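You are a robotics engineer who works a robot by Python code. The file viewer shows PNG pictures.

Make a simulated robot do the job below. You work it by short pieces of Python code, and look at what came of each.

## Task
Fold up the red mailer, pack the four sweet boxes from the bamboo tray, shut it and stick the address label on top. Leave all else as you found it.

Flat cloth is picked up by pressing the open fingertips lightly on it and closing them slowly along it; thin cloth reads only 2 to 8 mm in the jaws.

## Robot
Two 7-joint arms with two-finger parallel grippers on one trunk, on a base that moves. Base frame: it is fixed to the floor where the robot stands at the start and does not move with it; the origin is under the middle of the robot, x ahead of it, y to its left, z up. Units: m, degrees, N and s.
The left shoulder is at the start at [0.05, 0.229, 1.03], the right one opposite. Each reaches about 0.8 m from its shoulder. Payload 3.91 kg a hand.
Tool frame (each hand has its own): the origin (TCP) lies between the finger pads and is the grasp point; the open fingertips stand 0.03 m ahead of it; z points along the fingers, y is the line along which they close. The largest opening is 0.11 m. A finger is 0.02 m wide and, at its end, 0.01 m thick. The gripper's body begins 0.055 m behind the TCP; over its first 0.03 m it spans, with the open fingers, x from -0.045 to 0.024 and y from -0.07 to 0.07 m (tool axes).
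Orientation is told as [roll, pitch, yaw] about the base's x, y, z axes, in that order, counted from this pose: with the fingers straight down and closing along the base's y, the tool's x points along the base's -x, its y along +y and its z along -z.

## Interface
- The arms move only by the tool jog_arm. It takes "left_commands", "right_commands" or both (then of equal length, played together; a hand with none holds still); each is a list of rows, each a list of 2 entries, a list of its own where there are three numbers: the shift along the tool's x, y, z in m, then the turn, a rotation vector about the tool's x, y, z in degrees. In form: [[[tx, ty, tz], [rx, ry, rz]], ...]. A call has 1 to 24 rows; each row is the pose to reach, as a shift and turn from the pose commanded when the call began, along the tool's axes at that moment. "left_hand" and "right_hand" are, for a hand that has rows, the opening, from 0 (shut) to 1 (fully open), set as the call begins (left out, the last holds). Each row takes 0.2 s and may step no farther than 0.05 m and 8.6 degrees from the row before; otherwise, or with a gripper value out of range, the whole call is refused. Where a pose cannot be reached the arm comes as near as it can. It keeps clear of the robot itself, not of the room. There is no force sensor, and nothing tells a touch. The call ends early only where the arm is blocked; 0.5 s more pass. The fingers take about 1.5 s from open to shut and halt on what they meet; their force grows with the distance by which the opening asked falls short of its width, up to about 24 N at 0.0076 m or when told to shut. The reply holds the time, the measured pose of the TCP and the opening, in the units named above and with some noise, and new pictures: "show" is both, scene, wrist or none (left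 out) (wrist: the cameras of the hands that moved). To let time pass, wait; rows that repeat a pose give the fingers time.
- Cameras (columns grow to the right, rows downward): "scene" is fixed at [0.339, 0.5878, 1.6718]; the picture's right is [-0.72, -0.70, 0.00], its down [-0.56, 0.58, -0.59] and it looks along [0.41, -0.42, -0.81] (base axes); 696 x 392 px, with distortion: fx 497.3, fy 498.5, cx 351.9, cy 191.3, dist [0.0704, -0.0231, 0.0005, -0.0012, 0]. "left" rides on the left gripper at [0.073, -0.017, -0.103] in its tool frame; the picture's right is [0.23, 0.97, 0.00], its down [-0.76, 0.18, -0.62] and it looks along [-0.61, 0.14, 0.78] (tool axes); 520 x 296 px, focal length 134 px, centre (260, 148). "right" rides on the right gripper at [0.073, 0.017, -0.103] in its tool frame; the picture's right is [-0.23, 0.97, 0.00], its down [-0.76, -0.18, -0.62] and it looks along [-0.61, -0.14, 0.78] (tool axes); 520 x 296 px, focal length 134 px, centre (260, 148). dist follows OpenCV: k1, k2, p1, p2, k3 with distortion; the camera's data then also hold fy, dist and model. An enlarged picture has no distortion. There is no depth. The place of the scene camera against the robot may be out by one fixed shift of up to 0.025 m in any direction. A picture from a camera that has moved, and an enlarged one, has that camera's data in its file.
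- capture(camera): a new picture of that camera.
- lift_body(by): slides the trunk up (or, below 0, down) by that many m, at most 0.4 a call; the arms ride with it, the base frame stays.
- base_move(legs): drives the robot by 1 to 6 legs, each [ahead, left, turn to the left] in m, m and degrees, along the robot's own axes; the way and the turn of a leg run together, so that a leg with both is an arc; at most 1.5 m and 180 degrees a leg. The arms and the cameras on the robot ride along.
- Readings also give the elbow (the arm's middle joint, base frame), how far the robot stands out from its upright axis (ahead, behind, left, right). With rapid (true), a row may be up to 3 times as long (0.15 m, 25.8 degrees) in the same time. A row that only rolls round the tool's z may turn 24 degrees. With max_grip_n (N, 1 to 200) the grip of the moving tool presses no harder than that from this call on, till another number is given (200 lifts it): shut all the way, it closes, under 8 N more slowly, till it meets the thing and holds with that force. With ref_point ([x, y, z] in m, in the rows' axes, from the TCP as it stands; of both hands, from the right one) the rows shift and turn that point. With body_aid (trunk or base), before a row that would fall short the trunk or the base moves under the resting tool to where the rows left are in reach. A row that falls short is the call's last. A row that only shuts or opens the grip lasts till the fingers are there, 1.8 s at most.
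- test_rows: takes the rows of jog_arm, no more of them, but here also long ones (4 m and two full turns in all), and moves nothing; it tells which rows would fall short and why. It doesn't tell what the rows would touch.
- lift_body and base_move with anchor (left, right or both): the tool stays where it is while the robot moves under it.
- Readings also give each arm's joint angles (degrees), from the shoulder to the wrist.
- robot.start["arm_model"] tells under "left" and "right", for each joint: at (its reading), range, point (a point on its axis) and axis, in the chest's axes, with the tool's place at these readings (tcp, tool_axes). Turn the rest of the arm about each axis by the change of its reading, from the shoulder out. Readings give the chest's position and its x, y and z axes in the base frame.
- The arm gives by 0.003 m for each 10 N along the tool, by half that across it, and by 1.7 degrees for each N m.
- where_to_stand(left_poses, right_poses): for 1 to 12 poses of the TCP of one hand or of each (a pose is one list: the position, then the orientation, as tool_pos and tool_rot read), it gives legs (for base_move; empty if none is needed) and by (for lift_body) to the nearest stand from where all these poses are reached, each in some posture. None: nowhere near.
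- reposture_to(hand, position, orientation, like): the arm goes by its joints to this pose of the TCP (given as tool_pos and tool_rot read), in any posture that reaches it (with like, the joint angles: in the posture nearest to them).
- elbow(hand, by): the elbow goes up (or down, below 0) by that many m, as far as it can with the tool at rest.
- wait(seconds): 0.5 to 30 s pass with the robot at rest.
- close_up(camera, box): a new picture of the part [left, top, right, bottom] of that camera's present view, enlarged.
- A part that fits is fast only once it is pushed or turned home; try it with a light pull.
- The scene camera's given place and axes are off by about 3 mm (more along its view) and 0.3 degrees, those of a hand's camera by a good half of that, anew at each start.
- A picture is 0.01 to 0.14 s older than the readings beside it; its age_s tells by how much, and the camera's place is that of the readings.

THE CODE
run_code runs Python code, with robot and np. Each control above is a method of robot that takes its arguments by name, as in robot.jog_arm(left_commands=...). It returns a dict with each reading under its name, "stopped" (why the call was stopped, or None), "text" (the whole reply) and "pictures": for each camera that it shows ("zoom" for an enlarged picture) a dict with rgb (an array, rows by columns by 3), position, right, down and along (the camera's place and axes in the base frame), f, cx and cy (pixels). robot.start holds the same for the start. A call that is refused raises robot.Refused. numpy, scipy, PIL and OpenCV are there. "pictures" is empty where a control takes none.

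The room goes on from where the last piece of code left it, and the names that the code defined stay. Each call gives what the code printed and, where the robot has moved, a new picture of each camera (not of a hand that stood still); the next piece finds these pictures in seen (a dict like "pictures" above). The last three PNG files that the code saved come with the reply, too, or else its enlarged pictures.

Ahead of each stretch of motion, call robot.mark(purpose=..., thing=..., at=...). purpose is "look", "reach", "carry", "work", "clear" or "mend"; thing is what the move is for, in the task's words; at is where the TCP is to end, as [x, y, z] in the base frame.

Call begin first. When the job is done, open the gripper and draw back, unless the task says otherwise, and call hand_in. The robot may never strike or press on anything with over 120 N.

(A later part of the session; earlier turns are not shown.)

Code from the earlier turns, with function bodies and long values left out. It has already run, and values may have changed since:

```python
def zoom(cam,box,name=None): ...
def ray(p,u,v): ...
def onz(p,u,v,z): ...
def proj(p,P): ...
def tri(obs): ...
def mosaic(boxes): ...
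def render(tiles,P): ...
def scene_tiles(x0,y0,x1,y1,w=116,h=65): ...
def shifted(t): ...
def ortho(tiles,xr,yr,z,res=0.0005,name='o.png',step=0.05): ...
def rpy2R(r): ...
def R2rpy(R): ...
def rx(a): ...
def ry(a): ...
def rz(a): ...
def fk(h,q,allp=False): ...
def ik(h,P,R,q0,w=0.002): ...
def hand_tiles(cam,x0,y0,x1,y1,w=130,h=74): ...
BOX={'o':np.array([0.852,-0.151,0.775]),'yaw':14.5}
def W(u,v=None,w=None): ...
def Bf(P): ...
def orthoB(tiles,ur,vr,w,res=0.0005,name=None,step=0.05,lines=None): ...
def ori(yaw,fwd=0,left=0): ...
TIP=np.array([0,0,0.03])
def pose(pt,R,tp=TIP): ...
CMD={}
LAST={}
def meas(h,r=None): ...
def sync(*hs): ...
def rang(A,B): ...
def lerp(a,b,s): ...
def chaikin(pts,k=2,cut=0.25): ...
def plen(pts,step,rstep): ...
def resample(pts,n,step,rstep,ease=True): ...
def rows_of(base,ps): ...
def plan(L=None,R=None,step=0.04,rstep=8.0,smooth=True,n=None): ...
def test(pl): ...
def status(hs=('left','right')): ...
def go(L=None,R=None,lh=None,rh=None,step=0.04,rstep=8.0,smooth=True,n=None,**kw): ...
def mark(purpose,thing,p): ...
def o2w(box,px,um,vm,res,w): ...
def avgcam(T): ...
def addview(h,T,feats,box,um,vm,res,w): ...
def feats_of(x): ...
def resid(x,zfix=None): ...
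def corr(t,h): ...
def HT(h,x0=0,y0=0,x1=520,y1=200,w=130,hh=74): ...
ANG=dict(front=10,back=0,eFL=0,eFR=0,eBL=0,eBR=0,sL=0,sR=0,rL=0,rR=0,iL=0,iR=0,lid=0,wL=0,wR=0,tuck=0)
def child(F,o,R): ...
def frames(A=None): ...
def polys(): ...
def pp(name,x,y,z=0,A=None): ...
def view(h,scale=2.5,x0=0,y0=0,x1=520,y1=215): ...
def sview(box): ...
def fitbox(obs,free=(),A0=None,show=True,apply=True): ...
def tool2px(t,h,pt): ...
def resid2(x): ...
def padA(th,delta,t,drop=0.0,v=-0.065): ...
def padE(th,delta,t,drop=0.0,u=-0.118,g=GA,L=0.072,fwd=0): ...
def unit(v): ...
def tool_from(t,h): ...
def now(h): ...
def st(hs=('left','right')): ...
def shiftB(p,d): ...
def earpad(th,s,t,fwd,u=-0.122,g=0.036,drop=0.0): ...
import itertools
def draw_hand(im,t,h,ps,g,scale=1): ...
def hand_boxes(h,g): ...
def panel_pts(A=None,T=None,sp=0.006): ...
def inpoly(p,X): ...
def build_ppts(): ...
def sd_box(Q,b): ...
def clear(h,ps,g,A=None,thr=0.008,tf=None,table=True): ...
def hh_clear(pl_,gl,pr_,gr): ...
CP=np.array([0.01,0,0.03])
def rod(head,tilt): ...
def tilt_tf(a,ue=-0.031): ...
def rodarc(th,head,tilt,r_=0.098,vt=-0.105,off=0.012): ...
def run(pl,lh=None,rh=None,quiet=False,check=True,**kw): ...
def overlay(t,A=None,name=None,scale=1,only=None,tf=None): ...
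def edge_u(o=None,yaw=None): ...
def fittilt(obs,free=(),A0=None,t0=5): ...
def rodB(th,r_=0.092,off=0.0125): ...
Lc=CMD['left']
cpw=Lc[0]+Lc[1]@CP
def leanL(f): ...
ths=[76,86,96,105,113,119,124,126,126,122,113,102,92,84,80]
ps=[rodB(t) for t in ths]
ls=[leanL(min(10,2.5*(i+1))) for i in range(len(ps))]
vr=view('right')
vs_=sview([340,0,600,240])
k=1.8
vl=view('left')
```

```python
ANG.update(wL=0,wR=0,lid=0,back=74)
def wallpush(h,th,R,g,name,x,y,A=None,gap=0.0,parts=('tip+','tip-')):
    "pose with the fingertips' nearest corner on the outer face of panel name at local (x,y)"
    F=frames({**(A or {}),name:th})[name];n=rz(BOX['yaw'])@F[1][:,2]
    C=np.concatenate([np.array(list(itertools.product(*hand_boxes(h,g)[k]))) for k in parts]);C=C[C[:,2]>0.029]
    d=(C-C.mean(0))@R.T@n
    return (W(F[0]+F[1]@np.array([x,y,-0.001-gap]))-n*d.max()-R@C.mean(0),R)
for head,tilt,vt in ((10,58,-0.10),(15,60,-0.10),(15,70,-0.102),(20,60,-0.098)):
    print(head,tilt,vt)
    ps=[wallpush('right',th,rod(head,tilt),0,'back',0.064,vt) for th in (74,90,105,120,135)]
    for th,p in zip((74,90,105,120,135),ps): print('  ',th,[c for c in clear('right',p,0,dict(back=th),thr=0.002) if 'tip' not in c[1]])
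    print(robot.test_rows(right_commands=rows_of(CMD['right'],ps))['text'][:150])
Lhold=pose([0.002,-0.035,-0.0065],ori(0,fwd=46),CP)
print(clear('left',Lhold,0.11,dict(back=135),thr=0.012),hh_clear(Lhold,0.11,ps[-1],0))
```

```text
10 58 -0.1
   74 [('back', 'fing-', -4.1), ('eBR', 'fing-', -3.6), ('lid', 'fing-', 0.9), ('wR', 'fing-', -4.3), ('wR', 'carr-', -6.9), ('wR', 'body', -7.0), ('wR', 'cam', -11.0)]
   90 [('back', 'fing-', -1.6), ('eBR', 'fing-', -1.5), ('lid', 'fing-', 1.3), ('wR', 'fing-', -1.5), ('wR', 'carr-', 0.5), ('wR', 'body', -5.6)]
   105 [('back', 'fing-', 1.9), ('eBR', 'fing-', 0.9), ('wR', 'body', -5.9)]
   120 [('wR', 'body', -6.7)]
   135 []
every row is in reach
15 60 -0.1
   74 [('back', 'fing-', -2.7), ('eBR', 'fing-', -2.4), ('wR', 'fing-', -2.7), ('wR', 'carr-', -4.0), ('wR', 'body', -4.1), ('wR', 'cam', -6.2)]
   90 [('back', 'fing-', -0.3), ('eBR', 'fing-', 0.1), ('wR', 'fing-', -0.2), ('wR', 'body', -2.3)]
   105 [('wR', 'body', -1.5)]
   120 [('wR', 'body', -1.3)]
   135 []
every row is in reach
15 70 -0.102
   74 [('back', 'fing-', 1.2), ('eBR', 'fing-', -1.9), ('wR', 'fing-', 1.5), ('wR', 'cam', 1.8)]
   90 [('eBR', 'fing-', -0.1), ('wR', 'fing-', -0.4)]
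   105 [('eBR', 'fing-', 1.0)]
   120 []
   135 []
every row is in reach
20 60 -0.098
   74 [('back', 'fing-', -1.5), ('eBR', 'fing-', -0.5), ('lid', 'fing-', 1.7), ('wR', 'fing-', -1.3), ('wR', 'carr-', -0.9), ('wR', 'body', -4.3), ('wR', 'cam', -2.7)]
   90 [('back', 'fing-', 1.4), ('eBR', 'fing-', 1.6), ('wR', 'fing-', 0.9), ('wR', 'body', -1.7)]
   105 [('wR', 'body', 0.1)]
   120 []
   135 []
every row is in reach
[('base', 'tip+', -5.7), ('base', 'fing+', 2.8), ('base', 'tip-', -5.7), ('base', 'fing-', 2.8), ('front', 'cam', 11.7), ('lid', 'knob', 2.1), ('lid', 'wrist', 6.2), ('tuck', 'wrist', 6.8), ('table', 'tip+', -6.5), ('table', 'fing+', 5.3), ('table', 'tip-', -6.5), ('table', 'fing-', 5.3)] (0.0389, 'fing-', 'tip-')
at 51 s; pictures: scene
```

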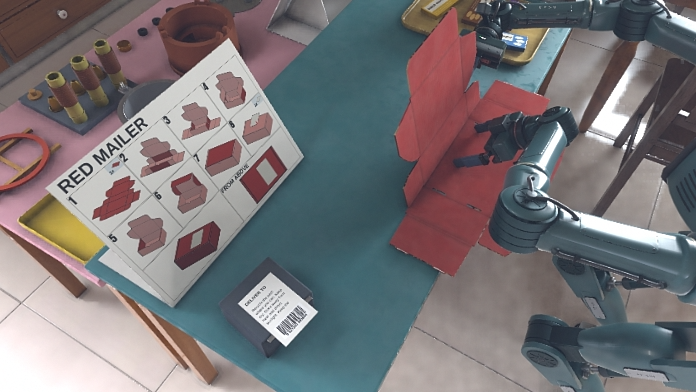

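```python
RB=rod(19,70)
wb=lambda th,gap=0: wallpush('right',th,RB,0,'back',0.064,-0.100,gap=gap)
Lhold=pose([0.002,-0.035,-0.0065],ori(0,fwd=46),CP)
c0=CMD['left']
ls=[shiftB(c0,[0,0,0.009]),shiftB(lerp(c0,Lhold,0.4),[0,0,0.014]),shiftB(Lhold,[0.003,0,0.014]),shiftB(Lhold,[0,0,0.009]),shiftB(Lhold,[0,0,0.003]),Lhold]
ra=plan(R=[shiftB(lerp(CMD['right'],wb(74,0.008),0.45),[0.014,-0.004,0]),wb(74,0.008)],n=6)['right']
for p in ra: print(clear('right',p,0,thr=0.001))
mark('mend','red mailer (back wall)',ra[-1])
run({'left':ls,'right':ra})
ps=[wb(t) for t in (76,86,96,106,114,121,126,129,130)]
mark('work','red mailer (back wall)',ps[-1])
run({'right':ps});st()
vr=view('right');vl=view('left');vs_=sview([380,0,620,260])
overlay(vr,dict(back=130),name='o2.png');overlay(vs_,dict(back=130),name='o3.png',scale=1.8);overlay(vl,dict(back=130),name='o1.png')
```

```text
[]
[]
[]
[]
[]
[]
Traceback (most recent call last):
  File "code50", line 10, in <module>
    run({'left':ls,'right':ra})
    ~~~^^^^^^^^^^^^^^^^^^^^^^^^
  File "code39", line 7, in run
    if 'every row is in reach' not in t or 'fall short' in t: raise RuntimeError('not run: '+t)
                                                              ^^^^^^^^^^^^^^^^^^^^^^^^^^^^^^^^^
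RuntimeError: not run: right hand would fall short: row 6 (row 6: joint 4 at its end (1 is at the shoulder); short by 0.004 m and 2.0 degrees; the last pose is in reach with the trunk moved by -0.05 m; with body_aid the robot looks for a place from which the rows are in reach)
at 51 s; pictures: scene
```

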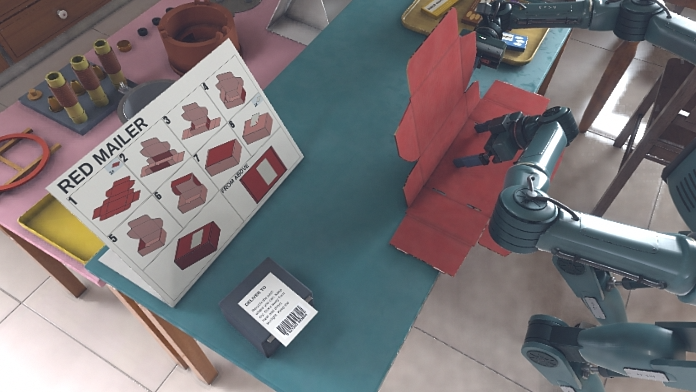

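```python
wb=lambda th,gap=0: wallpush('right',th,rod(np.interp(th,[74,112],[8,19]),np.interp(th,[74,112],[74,70])),0,'back',0.064,-0.101,gap=gap)
ra=plan(R=[shiftB(lerp(CMD['right'],wb(74,0.005),0.45),[0.008,-0.004,0]),wb(74,0.005)],n=6)['right']
for p in ra: print(clear('right',p,0,thr=0.001))
mark('mend','red mailer (back wall)',ra[-1])
run({'left':ls,'right':ra})
ps=[wb(t) for t in (76,86,96,106,114,121,126,129,130)]
mark('work','red mailer (back wall)',ps[-1])
run({'right':ps});st()
vr=view('right');vl=view('left');vs_=sview([380,0,620,260])
overlay(vr,dict(back=130),name='o2.png');overlay(vs_,dict(back=130),name='o3.png',scale=1.8);overlay(vl,dict(back=130),name='o1.png')
```

```text
[('wR', 'fing-', -0.7)]
[]
[]
[]
[]
[]
t 53.4
left tip [ 0.0092 -0.036   0.0088] err(mm) [-0.2 -1.   7.6] rot err 1.3 gap 0.1099 q [90, 13, -103, 112, -142, 87, -76]
right tip [ 0.1115 -0.1014  0.0583] err(mm) [-0.9 -0.4  0.4] rot err 0.3 gap 0.0 q [80, 29, -93, 46, -14, 77, -98]
t 55.5
right tip [ 0.0481 -0.1027  0.0592] err(mm) [ 2.  -1.7 -0. ] rot err 0.3 gap 0.0 q [82, 35, -94, 61, -19, 78, -98]
left settled tip [ 0.0087 -0.0364  0.0094] err(mm) [-0.7 -1.2  8.2] rot [-0.  -1.3 -0.4]
right settled tip [ 0.0471 -0.0998  0.0589] err(mm) [ 0.9  1.1 -0.4] rot [ 0.3 -0.2 -0.3]
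at 56 s; pictures: scene, right, left, o2.png, o3.png, o1.png
```

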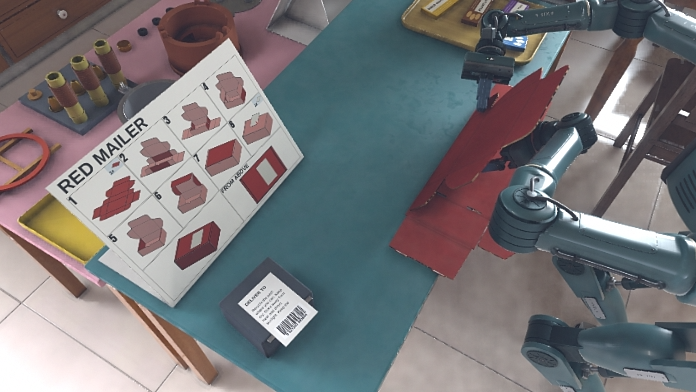

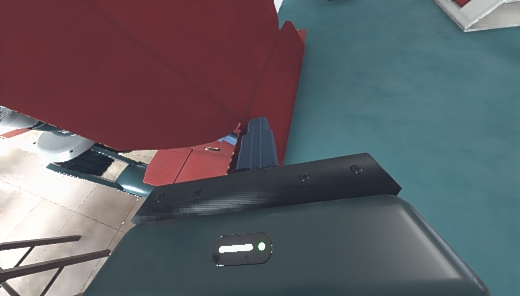

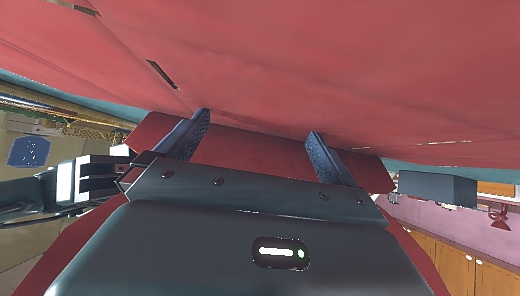

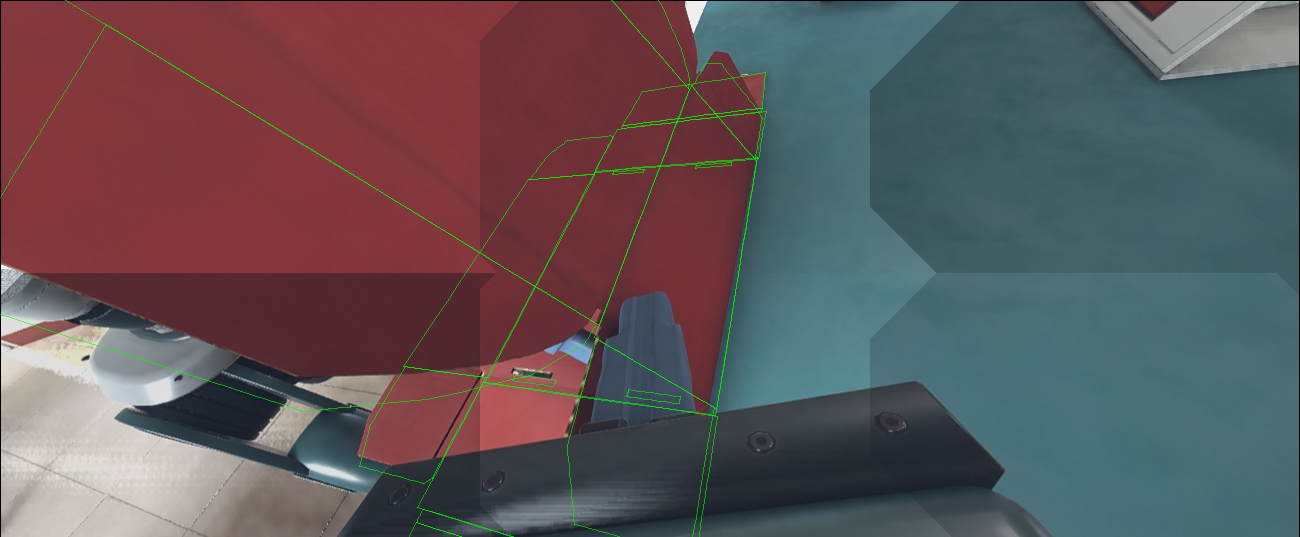

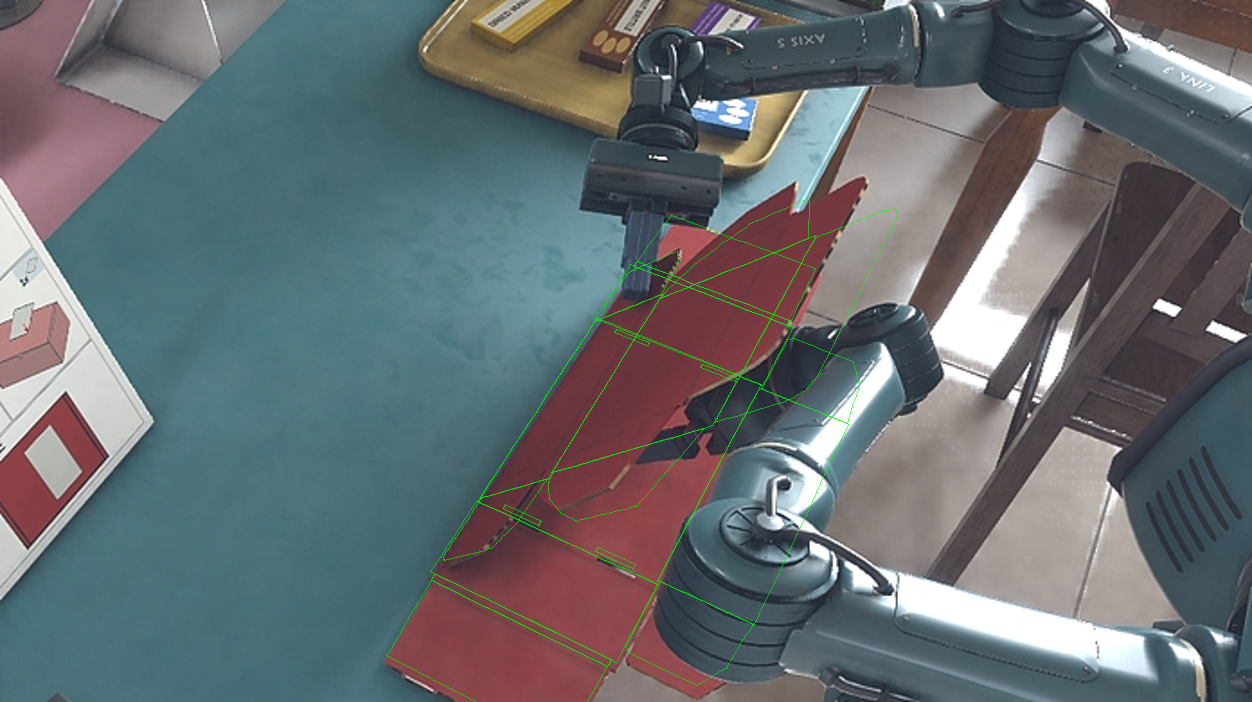

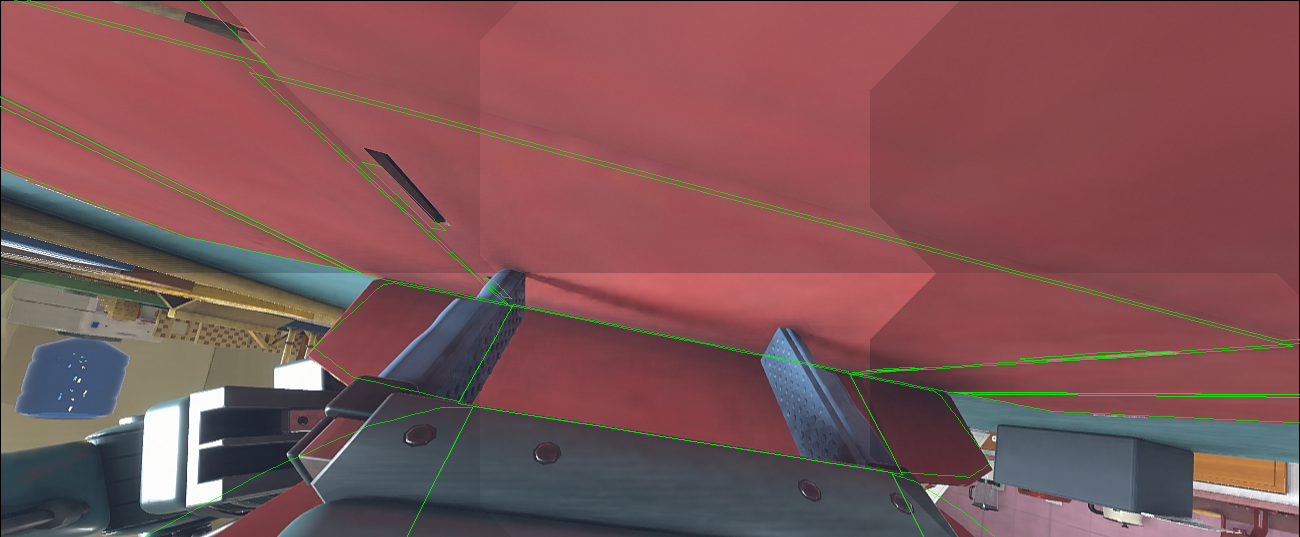

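```python
ps=[wb(t) for t in (132,132,128,119,108,97,87,80,77)]
mark('work','red mailer (back wall)',ps[-1])
run({'right':ps});st()
vr=view('right');vl=view('left');vs_=sview([340,0,600,240])
overlay(vr,dict(back=88),name='o2.png');overlay(vs_,dict(back=88),name='o3.png',scale=1.8);overlay(vl,dict(back=88),name='o1.png')
```

```text
t 57.8
right tip [ 0.1039 -0.1026  0.0619] err(mm) [-0.2 -1.6  1.1] rot err 0.3 gap 0.0 q [82, 30, -94, 48, -14, 76, -98]
left settled tip [ 0.0084 -0.0364  0.0094] err(mm) [-1.  -1.2  8.2] rot [-0.  -1.2 -0.4]
right settled tip [ 0.1043 -0.1014  0.063 ] err(mm) [ 0.2 -0.4  2.1] rot [ 0.   0.1 -0.2]
at 58 s; pictures: scene, right, o2.png, o3.png, o1.png
```

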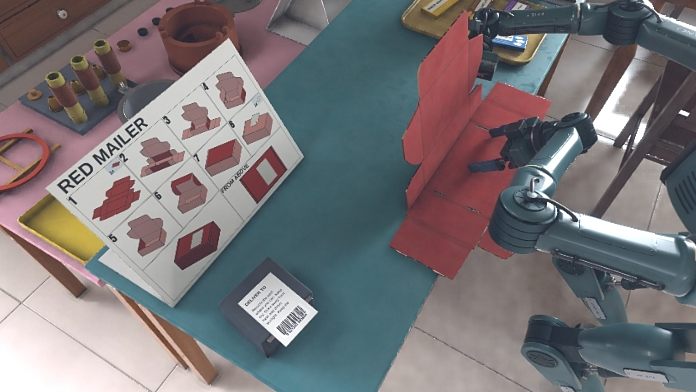

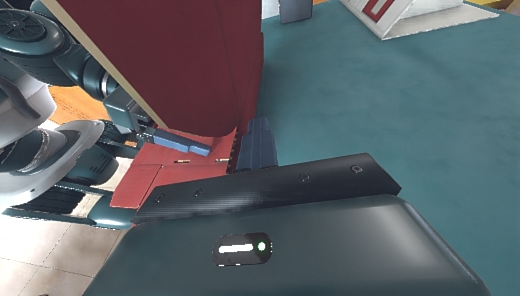

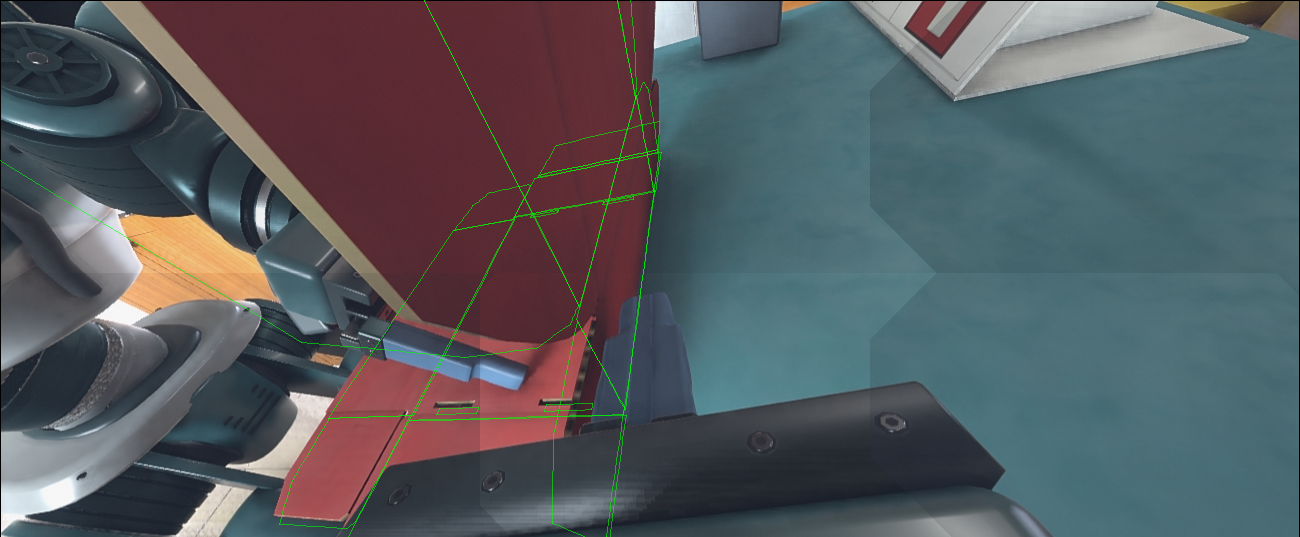

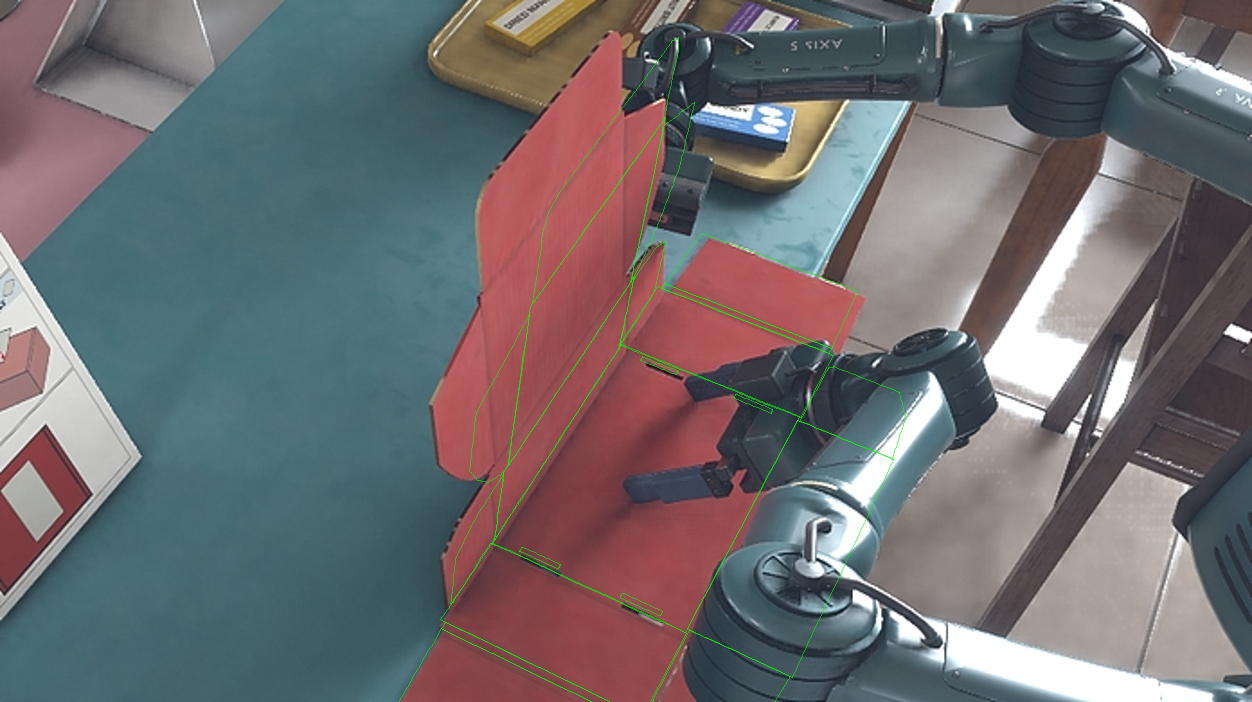

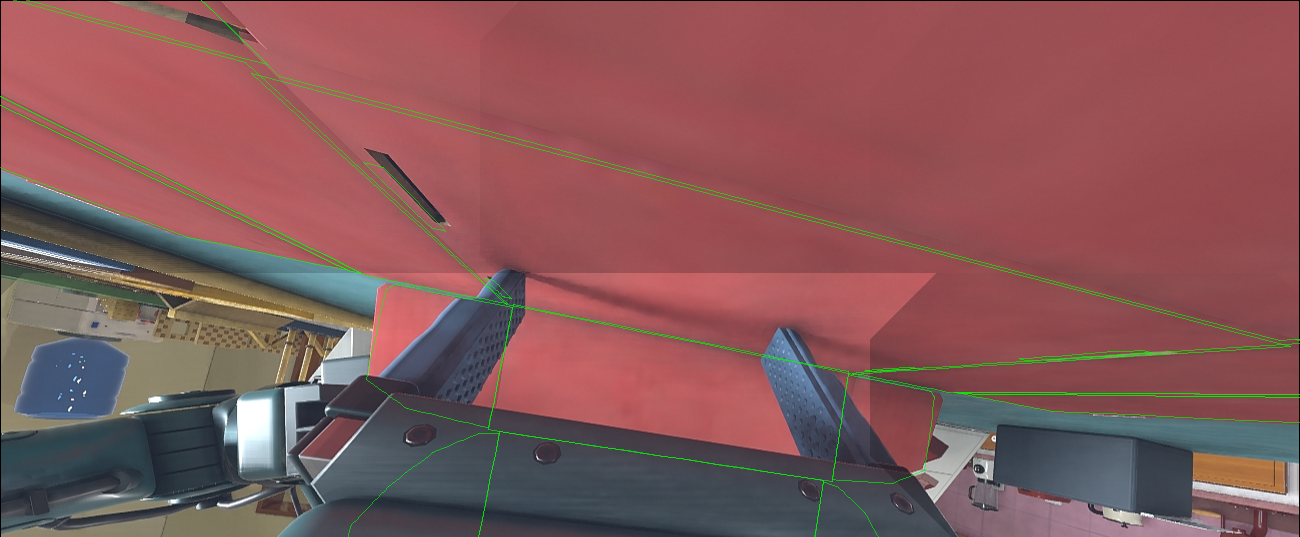

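```python
k=1.8
s_=fitbox([(vr,(455,404),'base',(-0.0403,-0.1138)),(vl,(408,186),'base',(0.0403,-0.1138)),(vs_,(541/k,564/k),'base',(0.0403,0.1138)),(vs_,(642/k,614/k),'base',(-0.0403,0.1138)),(vs_,(664/k,370/k),'base',(0.0403,-0.1138)),(vs_,(480/k,297/k),'lid',(0.153,0.1093,0)),(vs_,(625/k,114/k),'lid',(0.153,-0.1093,0)),(vs_,(628/k,278/k),'back',(0.0782,-0.112,0)),(vs_,(489/k,477/k),'back',(0.0782,0.112,0)),(vs_,(432/k,404/k),'wL',(0.0705,-0.121,0)),(vs_,(664/k,100/k),'wR',(0.0705,0.121,0)),(vr,(595,316),'back',(0.0782,-0.116,0))],free=('back','lid','wL','wR'),A0=dict(back=80))
overlay(vs_,name='o3.png',scale=1.8);overlay(vr,name='o2.png')
print(clear('right',now('right'),0,thr=0.01));print(edge_u(),BOX)
```

```text
shift(mm, box axes) [-13.4   3.3   0. ] dyaw -2.36 {'back': np.float64(71.3), 'lid': np.float64(8.1), 'wL': np.float64(3.6), 'wR': np.float64(-2.9)} res [10.1 43.5  6.4  5.3 12.6  4.1  3.1  2.6  9.8  3.8  0.9  4.8]
[('back', 'tip-', 9.3), ('back', 'fing-', 7.4), ('eBR', 'fing-', 7.8), ('eBR', 'body', 7.6), ('lid', 'tip-', 9.2), ('lid', 'fing-', 9.3), ('wR', 'fing-', 6.3), ('wR', 'carr-', 9.0)]
-0.025593862210874816 {'o': array([ 0.6179, -0.1253,  0.7816]), 'yaw': np.float64(10.614432698919678)}
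at 58 s; pictures: o3.png, o2.png
```

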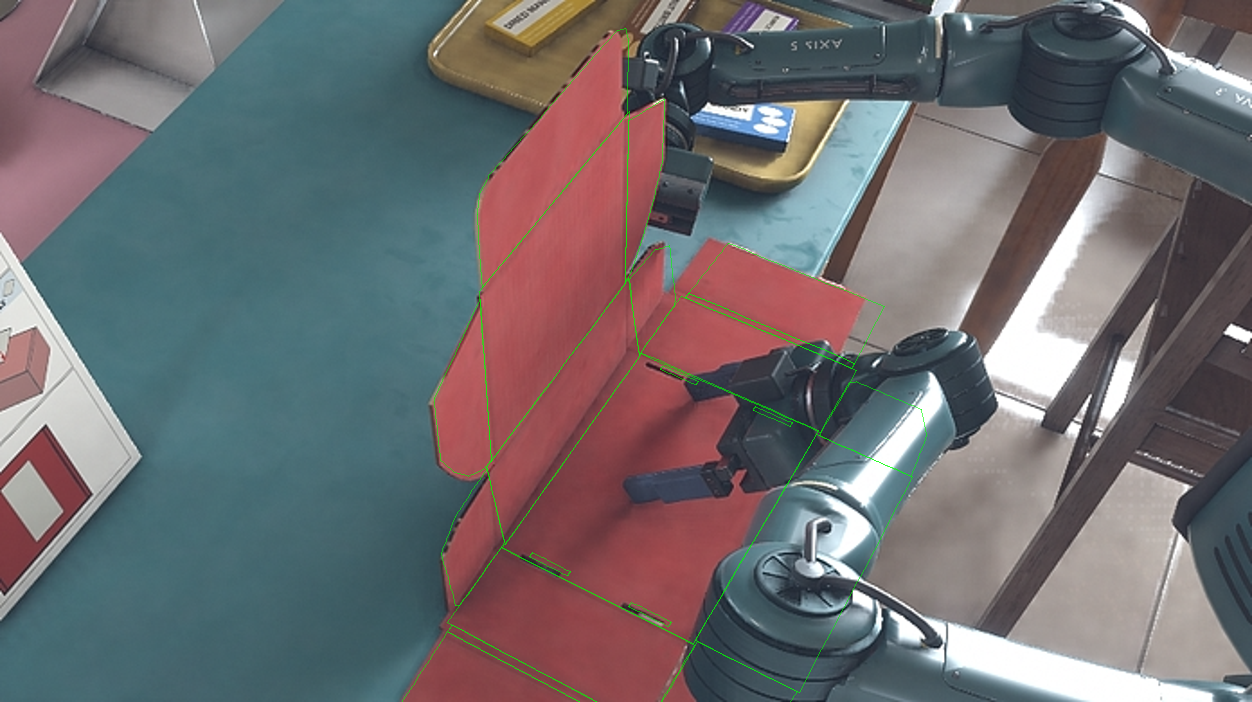

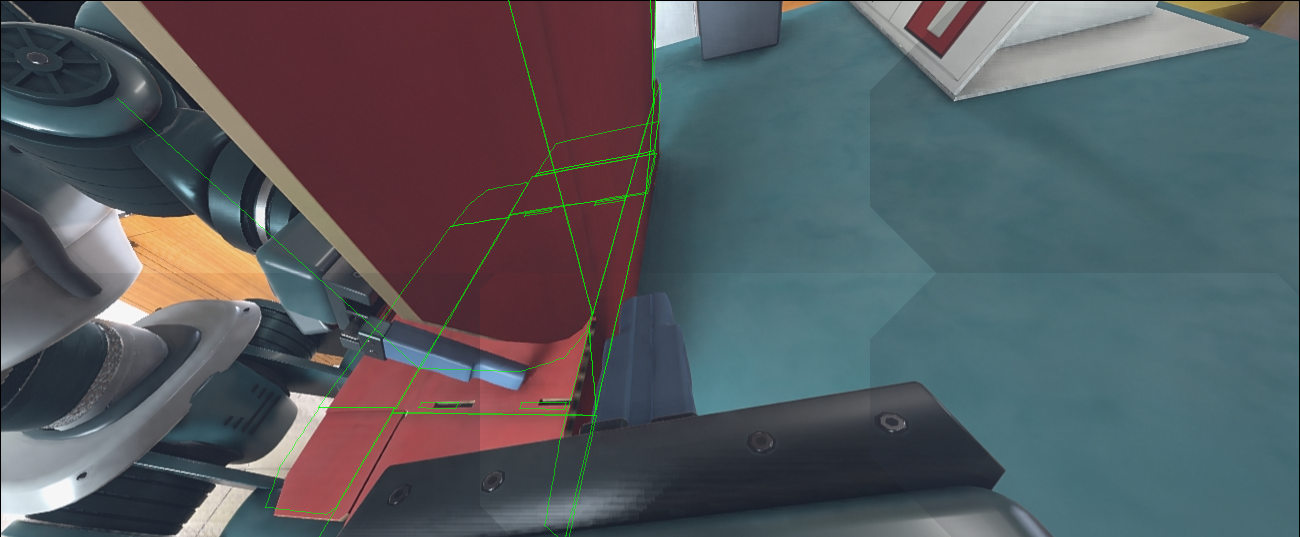

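```python
s_=fitbox([(vr,(455,404),'base',(-0.0403,-0.1138)),(vl,(410,190),'base',(-0.0403,-0.1138)),(vs_,(541/k,564/k),'base',(0.0403,0.1138)),(vs_,(642/k,614/k),'base',(-0.0403,0.1138)),(vs_,(664/k,370/k),'base',(0.0403,-0.1138)),(vs_,(480/k,297/k),'lid',(0.153,0.1093,0)),(vs_,(625/k,114/k),'lid',(0.153,-0.1093,0)),(vs_,(628/k,278/k),'back',(0.0782,-0.112,0)),(vs_,(489/k,477/k),'back',(0.0782,0.112,0)),(vs_,(432/k,404/k),'wL',(0.0705,-0.121,0)),(vs_,(664/k,100/k),'wR',(0.0705,0.121,0)),(vr,(595,316),'back',(0.0782,-0.116,0))],free=('back','lid','wL','wR'),A0=dict(back=80))
overlay(vs_,name='o3.png',scale=1.8);overlay(vr,name='o2.png')
print(clear('right',now('right'),0,thr=0.01));print(edge_u(),BOX)
z=zoom('right',[210,100,297,150],'z1.png')
```

```text
shift(mm, box axes) [7.9 2.8 0. ] dyaw 1.63 {'back': np.float64(79.3), 'lid': np.float64(-0.2), 'wL': np.float64(-0.5), 'wR': np.float64(1.1)} res [1.9 2.9 0.6 1.7 1.8 1.2 1.5 4.7 6.2 0.1 0.2 2.4]
[('back', 'tip-', 9.5), ('back', 'fing-', 8.6), ('eBR', 'fing-', 6.8), ('wR', 'fing-', 6.6)]
-0.03362112800603631 {'o': array([ 0.6251, -0.1211,  0.7816]), 'yaw': np.float64(12.239582181314631)}
at 58 s; pictures: o3.png, o2.png, z1.png
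```

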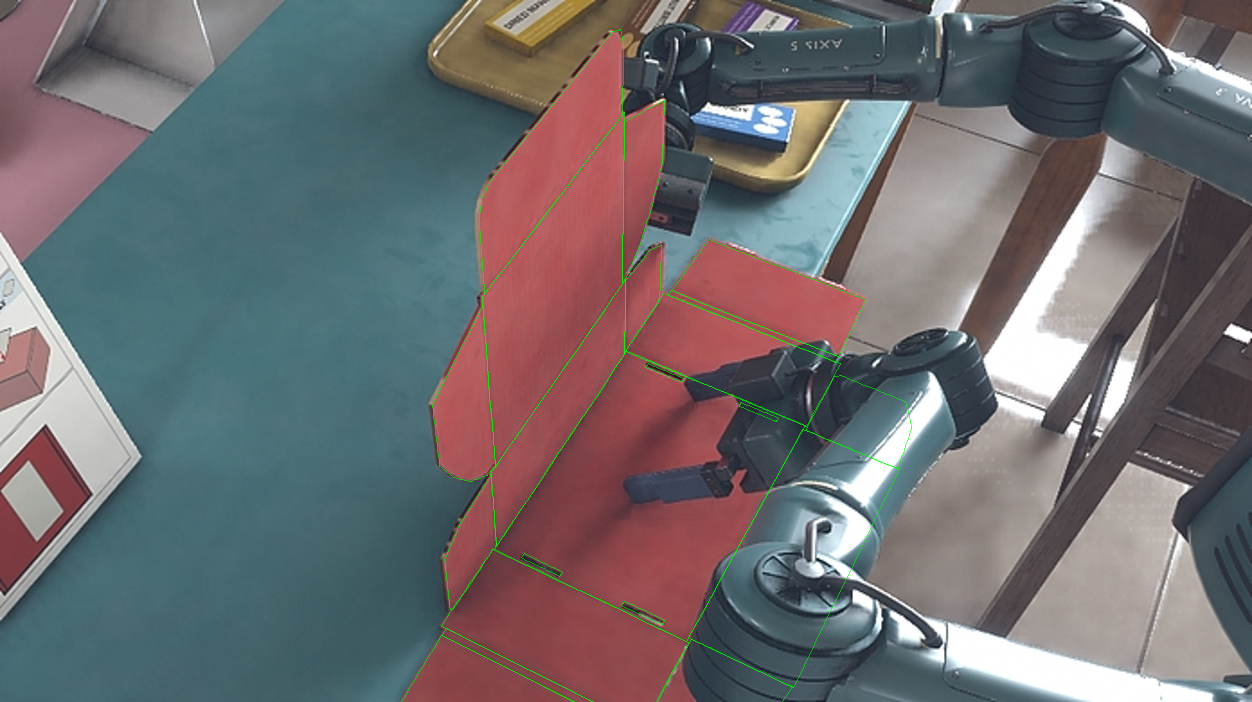

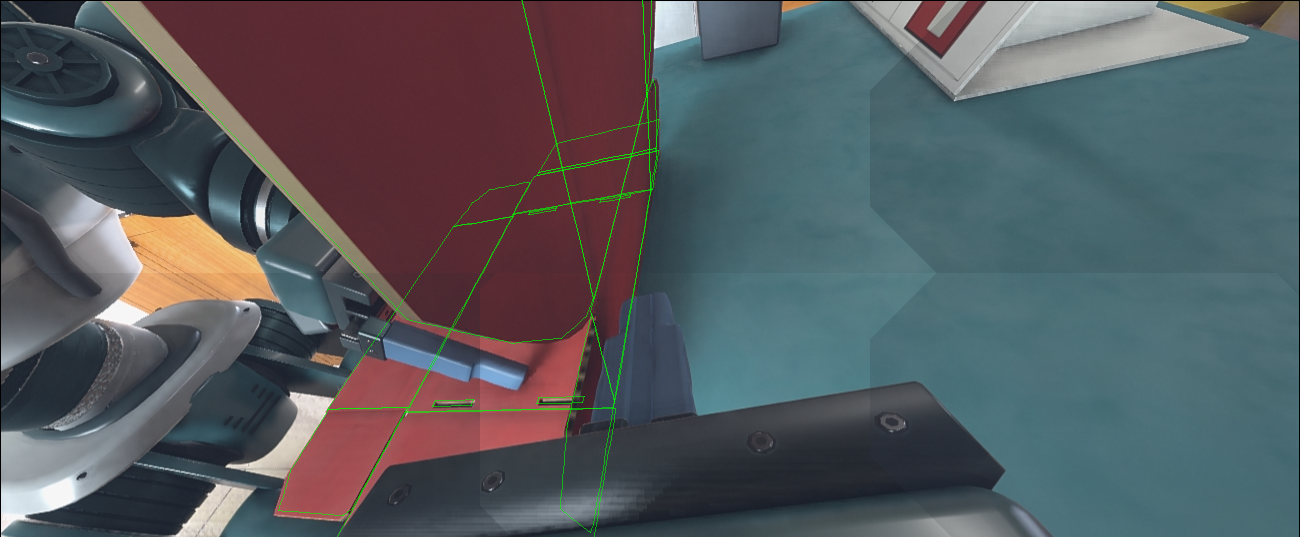

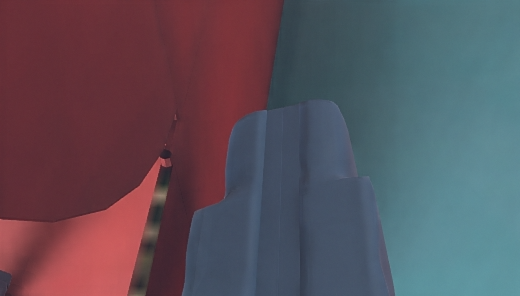

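```python
ANG.update(wL=0,wR=0,lid=0,back=79)
Lhold=pose([-0.012,-0.035,-0.0068],ori(0,fwd=51),CP)
wb=lambda th,gap=0: wallpush('right',th,rod(np.interp(th,[74,112,146],[8,19,16]),np.interp(th,[74,112,146],[74,70,62])),0,'back',0.064,-0.100,gap=gap)
print(clear('left',shiftB(Lhold,[0,0,0.007]),0.11,dict(back=143),thr=0.01),hh_clear(Lhold,0.11,wb(146),0),clear('right',wb(146),0,dict(back=146),thr=0.005))
c0=CMD['left']
ls=[shiftB(c0,[0,0,0.011]),shiftB(lerp(c0,Lhold,0.6),[0,0,0.014]),shiftB(Lhold,[0,0,0.011]),shiftB(Lhold,[0,0,0.004]),Lhold]
mark('work','red mailer (hold floor panel)',Lhold)
run({'left':ls,'right':plan(R=[wb(80)],n=5)['right']})
ps=[wb(t) for t in (88,99,110,120,129,137,143,146,146,146,141,130,118,106,95,86,81)]
mark('work','red mailer (back wall)',wb(146))
run({'right':ps});st()
vr=view('right');vl=view('left');vs_=sview([340,0,600,240])
overlay(vr,dict(back=88),name='o2.png');overlay(vs_,dict(back=88),name='o3.png',scale=1.8);overlay(vl,dict(back=88),name='o1.png')
```

```text
[('base', 'tip+', -1.7), ('base', 'fing+', 8.3), ('base', 'tip-', -1.7), ('base', 'fing-', 8.3), ('lid', 'knob', -8.5), ('lid', 'wrist', -6.2), ('tuck', 'knob', 6.9), ('tuck', 'wrist', -8.7), ('table', 'tip+', 0.2), ('table', 'tip-', 0.2)] (0.0383, 'tip-', 'tip-') [('back', 'tip-', 0.8), ('eBR', 'tip-', 4.4)]
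t 59.2
left tip [-0.0044 -0.0358  0.0102] err(mm) [ 0.8 -0.5  8.6] rot err 1.5 gap 0.1099 q [90, 14, -106, 119, -148, 92, -71]
right tip [ 0.1011 -0.1027  0.062 ] err(mm) [ 0.5 -2.7 -0.3] rot err 0.1 gap 0.0 q [82, 33, -94, 54, -15, 73, -97]
t 63.1
right tip [ 0.1002 -0.1026  0.0631] err(mm) [ 0.8 -2.6  0.3] rot err 0.2 gap 0.0 q [81, 33, -93, 54, -16, 74, -97]
left settled tip [-0.0056 -0.0349  0.0086] err(mm) [-0.4  0.2  7. ] rot [ 0.1 -1.4 -0.4]
right settled tip [ 0.0992 -0.1016  0.0623] err(mm) [-0.2 -1.7 -0.4] rot [ 0.1 -0.2 -0.1]
at 63 s; pictures: scene, right, left, o2.png, o3.png, o1.png
```

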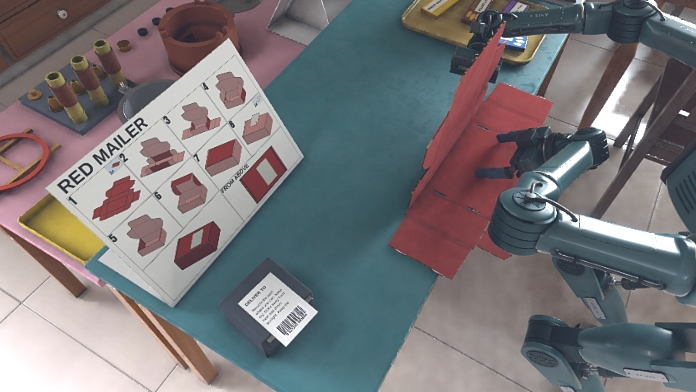

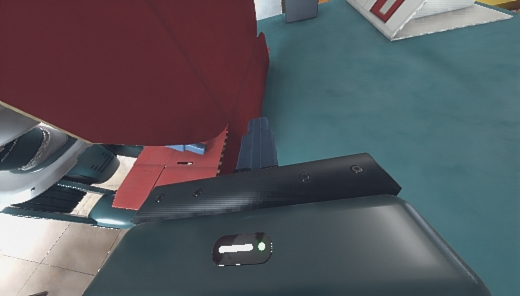

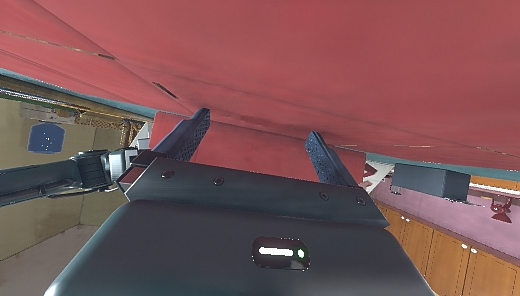

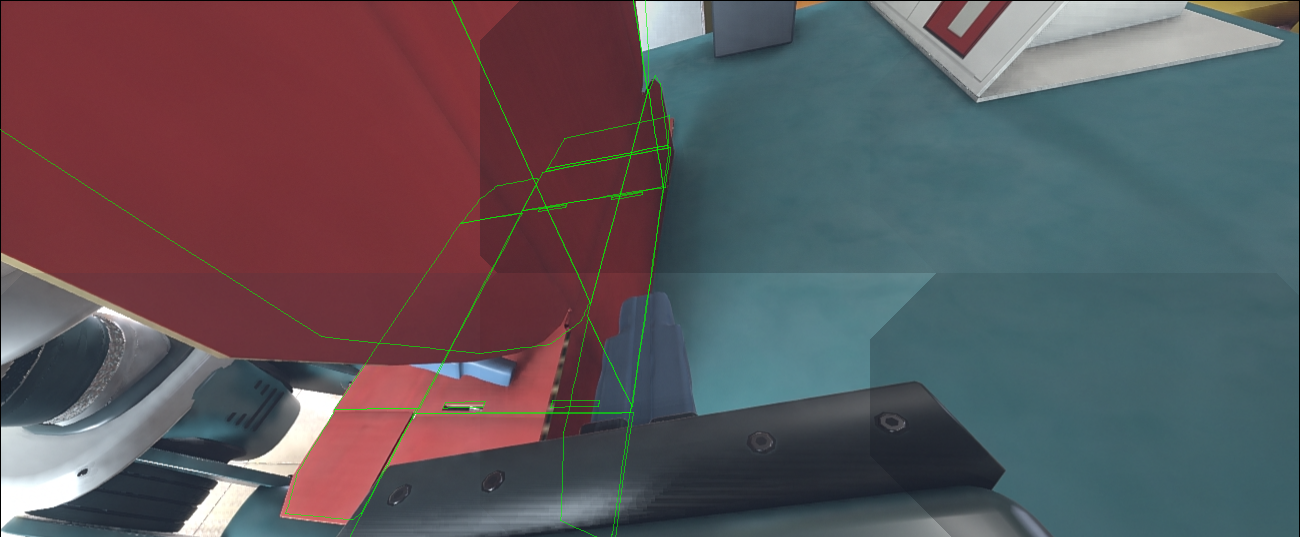

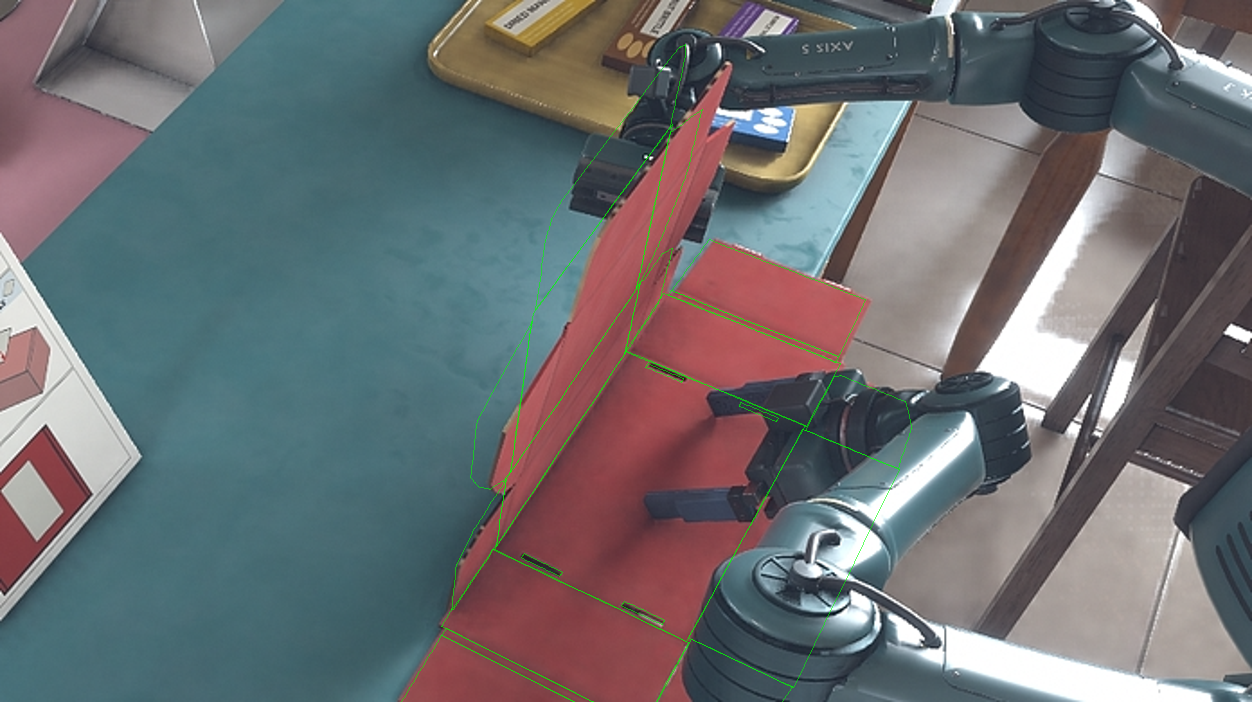

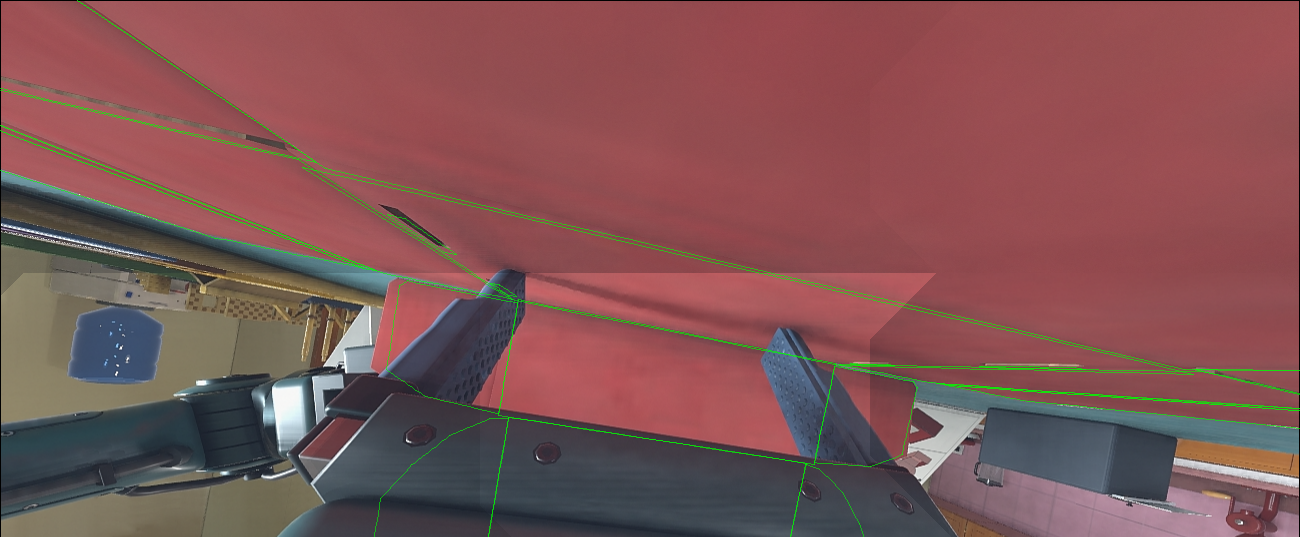

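```python
k=1.8
s_=fitbox([(vr,(463,408),'base',(-0.0403,-0.1138)),(vl,(414,226),'base',(-0.0403,-0.1138)),(vs_,(541/k,564/k),'base',(0.0403,0.1138)),(vs_,(642/k,614/k),'base',(-0.0403,0.1138)),(vs_,(666/k,373/k),'base',(0.0403,-0.1138)),(vs_,(568/k,324/k),'lid',(0.153,0.1093,0)),(vs_,(503/k,432/k),'wL',(0.0705,-0.121,0)),(vs_,(733/k,122/k),'wR',(0.0705,0.121,0)),(vr,(568,320),'back',(0.0782,-0.116,0)),(vr,(229,357),'wR',(0.0705,0.066,0))],free=('back','lid'),A0=dict(back=94))
print(edge_u(),BOX)
def ahead(P):
    r=LAST['r']['robot x, y, heading'];return (np.array(P)-np.array([r[0],r[1],0]))@rz(r[2])
print(ahead(BOX['o']))
def rodo(head,tilt,roll=0): return rod(head,tilt)@rz(roll)
for head,tilt in ((-40,80),(-50,85),(-30,85),(-60,75)):
    R_=rod(head,tilt)
    p=wallpush('right',0,R_,0,'front',0.064,0.095,gap=0.006)
    print(head,tilt,Bf(p[0]+R_@TIP),[c for c in clear('right',p,0,thr=0.004)],robot.test_rows(right_commands=rows_of(CMD['right'],[p]))['text'][:200])
```

```text
shift(mm, box axes) [-1.  -0.6  0. ] dyaw -0.79 {'back': np.float64(92.0), 'lid': np.float64(3.0)} res [3.1 3.7 1.2 1.9 1.6 1.3 1.3 2.1 0.1 0.6]
-0.03258856175831361 {'o': array([ 0.6242, -0.1219,  0.7816]), 'yaw': np.float64(11.44814225130531)}
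[0.4722 0.0241 0.7816]
-40 80 [-0.1408 -0.095  -0.0153] [('front', 'tip+', 3.1), ('front', 'fing+', 0.2), ('front', 'tip-', 2.9), ('front', 'fing-', 0.8), ('eFR', 'tip+', 3.5), ('eFR', 'fing+', -1.5), ('eFR', 'fing-', 2.8)] every row is in reach
-50 85 [-0.1408 -0.095  -0.0155] [('front', 'fing+', 2.8), ('front', 'fing-', 3.3), ('eFR', 'fing+', 2.4)] every row is in reach
-30 85 [-0.1408 -0.095  -0.0155] [('front', 'fing+', 2.8), ('front', 'fing-', 2.7), ('eFR', 'fing+', 0.8), ('eFR', 'fing-', 2.6)] every row is in reach
-60 75 [-0.1408 -0.095  -0.0152] [('front', 'tip+', 1.5), ('front', 'fing+', -1.8), ('front', 'tip-', 1.3), ('front', 'fing-', -0.0), ('eFR', 'fing+', -1.8)] right hand would fall short: row 1 (row 1: joint 4 at its end (1 is at the shoulder); short by 0.033 m and 8.0 degrees; no clear posture reaches the last pose from here; it does with the base -0.071 m
at 63 s; pictures: scene
```

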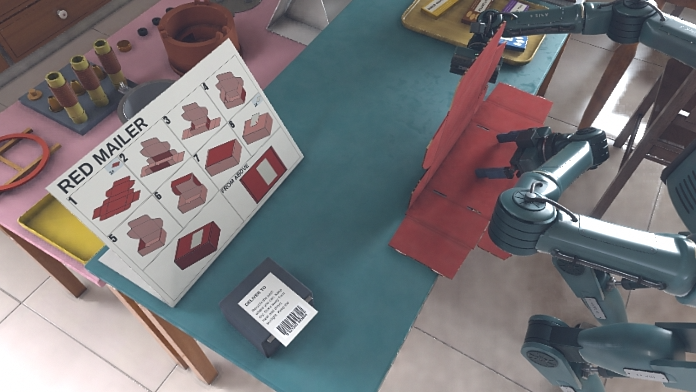

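```python
ANG.update(back=92.5,lid=2)
Lhold=pose([-0.004,0.012,-0.006],ori(0,fwd=3),CP)
def eb(al,gap=0):
    R_=rod(np.interp(al,[0,50,100,144],[8,0,-18,-25]),np.interp(al,[0,144],[75,74]))
    return wallpush('right',al,R_,0,'eBR',0.052,0.043,gap=gap)
als=[0,14,30,46,62,78,94,110,124,136,143,144]
for a in als: print(a,[c for c in clear('right',eb(a),0,dict(eBR=a),thr=0.004) if 'tip' not in c[1]],hh_clear(Lhold,0.11,eb(a),0))
print(clear('left',shiftB(Lhold,[0,0,0.008]),0.11,dict(front=137,eBR=125),thr=0.012))
c0=CMD['left']
ls=plan(L=[shiftB(lerp(c0,Lhold,0.12),[0,0,0.017]),shiftB(lerp(c0,Lhold,0.9),[0,0,0.019]),shiftB(Lhold,[0,0,0.012])],n=8)['left']+[shiftB(Lhold,[0,0,0.004]),Lhold]
for p in ls[:8]: print([c for c in clear('left',p,0.11,thr=0.003)])
ra=plan(R=[shiftB(lerp(CMD['right'],eb(0,0.006),0.5),[0.004,0,0]),eb(0,0.006)],n=len(ls))['right']
for p in ra: print([c for c in clear('right',p,0,thr=0.001)])
```

```text
0 [('eBR', 'fing-', -2.1)] (0.119, 'carr-', 'tip-')
14 [('eBR', 'fing-', 1.6)] (0.1141, 'carr-', 'tip-')
30 [] (0.1063, 'carr-', 'tip-')
46 [] (0.0958, 'carr-', 'tip-')
62 [] (0.0829, 'carr-', 'tip-')
78 [] (0.068, 'carr-', 'tip-')
94 [] (0.0515, 'carr-', 'tip-')
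110 [] (0.0352, 'carr-', 'tip-')
124 [] (0.0251, 'carr-', 'tip-')
136 [] (0.0183, 'carr-', 'tip-')
143 [] (0.0164, 'carr-', 'tip-')
144 [] (0.0163, 'carr-', 'tip-')
[('base', 'tip+', -0.4), ('base', 'tip-', -0.4), ('front', 'fing+', 10.8), ('front', 'carr+', 11.8), ('front', 'fing-', 10.8), ('front', 'carr-', 11.8), ('table', 'tip+', 2.0), ('table', 'tip-', 2.0)]
[('base', 'tip+', 1.0), ('base', 'tip-', 1.5), ('table', 'tip-', 3.0)]
[]
[]
[]
[]
[]
[]
[]
[]
[]
[]
[]
[]
[]
[]
[]
[]
[]
at 63 s; pictures: none, as the robot has not moved
```

```python
mark('reach','red mailer (back right ear)',ra[-1])
run({'left':ls,'right':ra})
ps=[eb(a) for a in als[1:]]+[eb(144),eb(132),eb(114),eb(96),shiftB(eb(84),[-0.012,-0.004,0.002]),shiftB(eb(80),[-0.03,-0.012,0.006])]
mark('work','red mailer (back right ear)',eb(144))
run({'right':ps});st()
vr=view('right');vl=view('left');vs_=sview([340,0,600,240])
overlay(vr,dict(eBR=90),name='o2.png');overlay(vs_,dict(eBR=90),name='o3.png',scale=1.8);overlay(vl,dict(eBR=90),name='o1.png')
```

```text
t 65.3
left tip [0.007  0.0119 0.0004] err(mm) [ 1.  -0.   5.9] rot err 0.3 gap 0.1099 q [90, 20, -91, 90, -93, 88, -113]
right tip [ 0.0924 -0.1693  0.0448] err(mm) [ 0.7 -1.3 -0.4] rot err 0.3 gap 0.0 q [77, 41, -92, 56, -15, 77, -101]
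t 69.1
right tip [-0.0059 -0.1459  0.0489] err(mm) [-1.  -2.   0.6] rot err 0.4 gap 0.0 q [74, 67, -93, 108, -17, 32, -94]
left settled tip [0.0076 0.0167 0.0021] err(mm) [1.6 4.7 7.5] rot [-0.  -0.   0.4]
right settled tip [-0.0059 -0.1449  0.0488] err(mm) [-1.1 -1.   0.5] rot [ 0.1 -0.3 -0.2]
at 69 s; pictures: scene, right, left, o2.png, o3.png, o1.png
```

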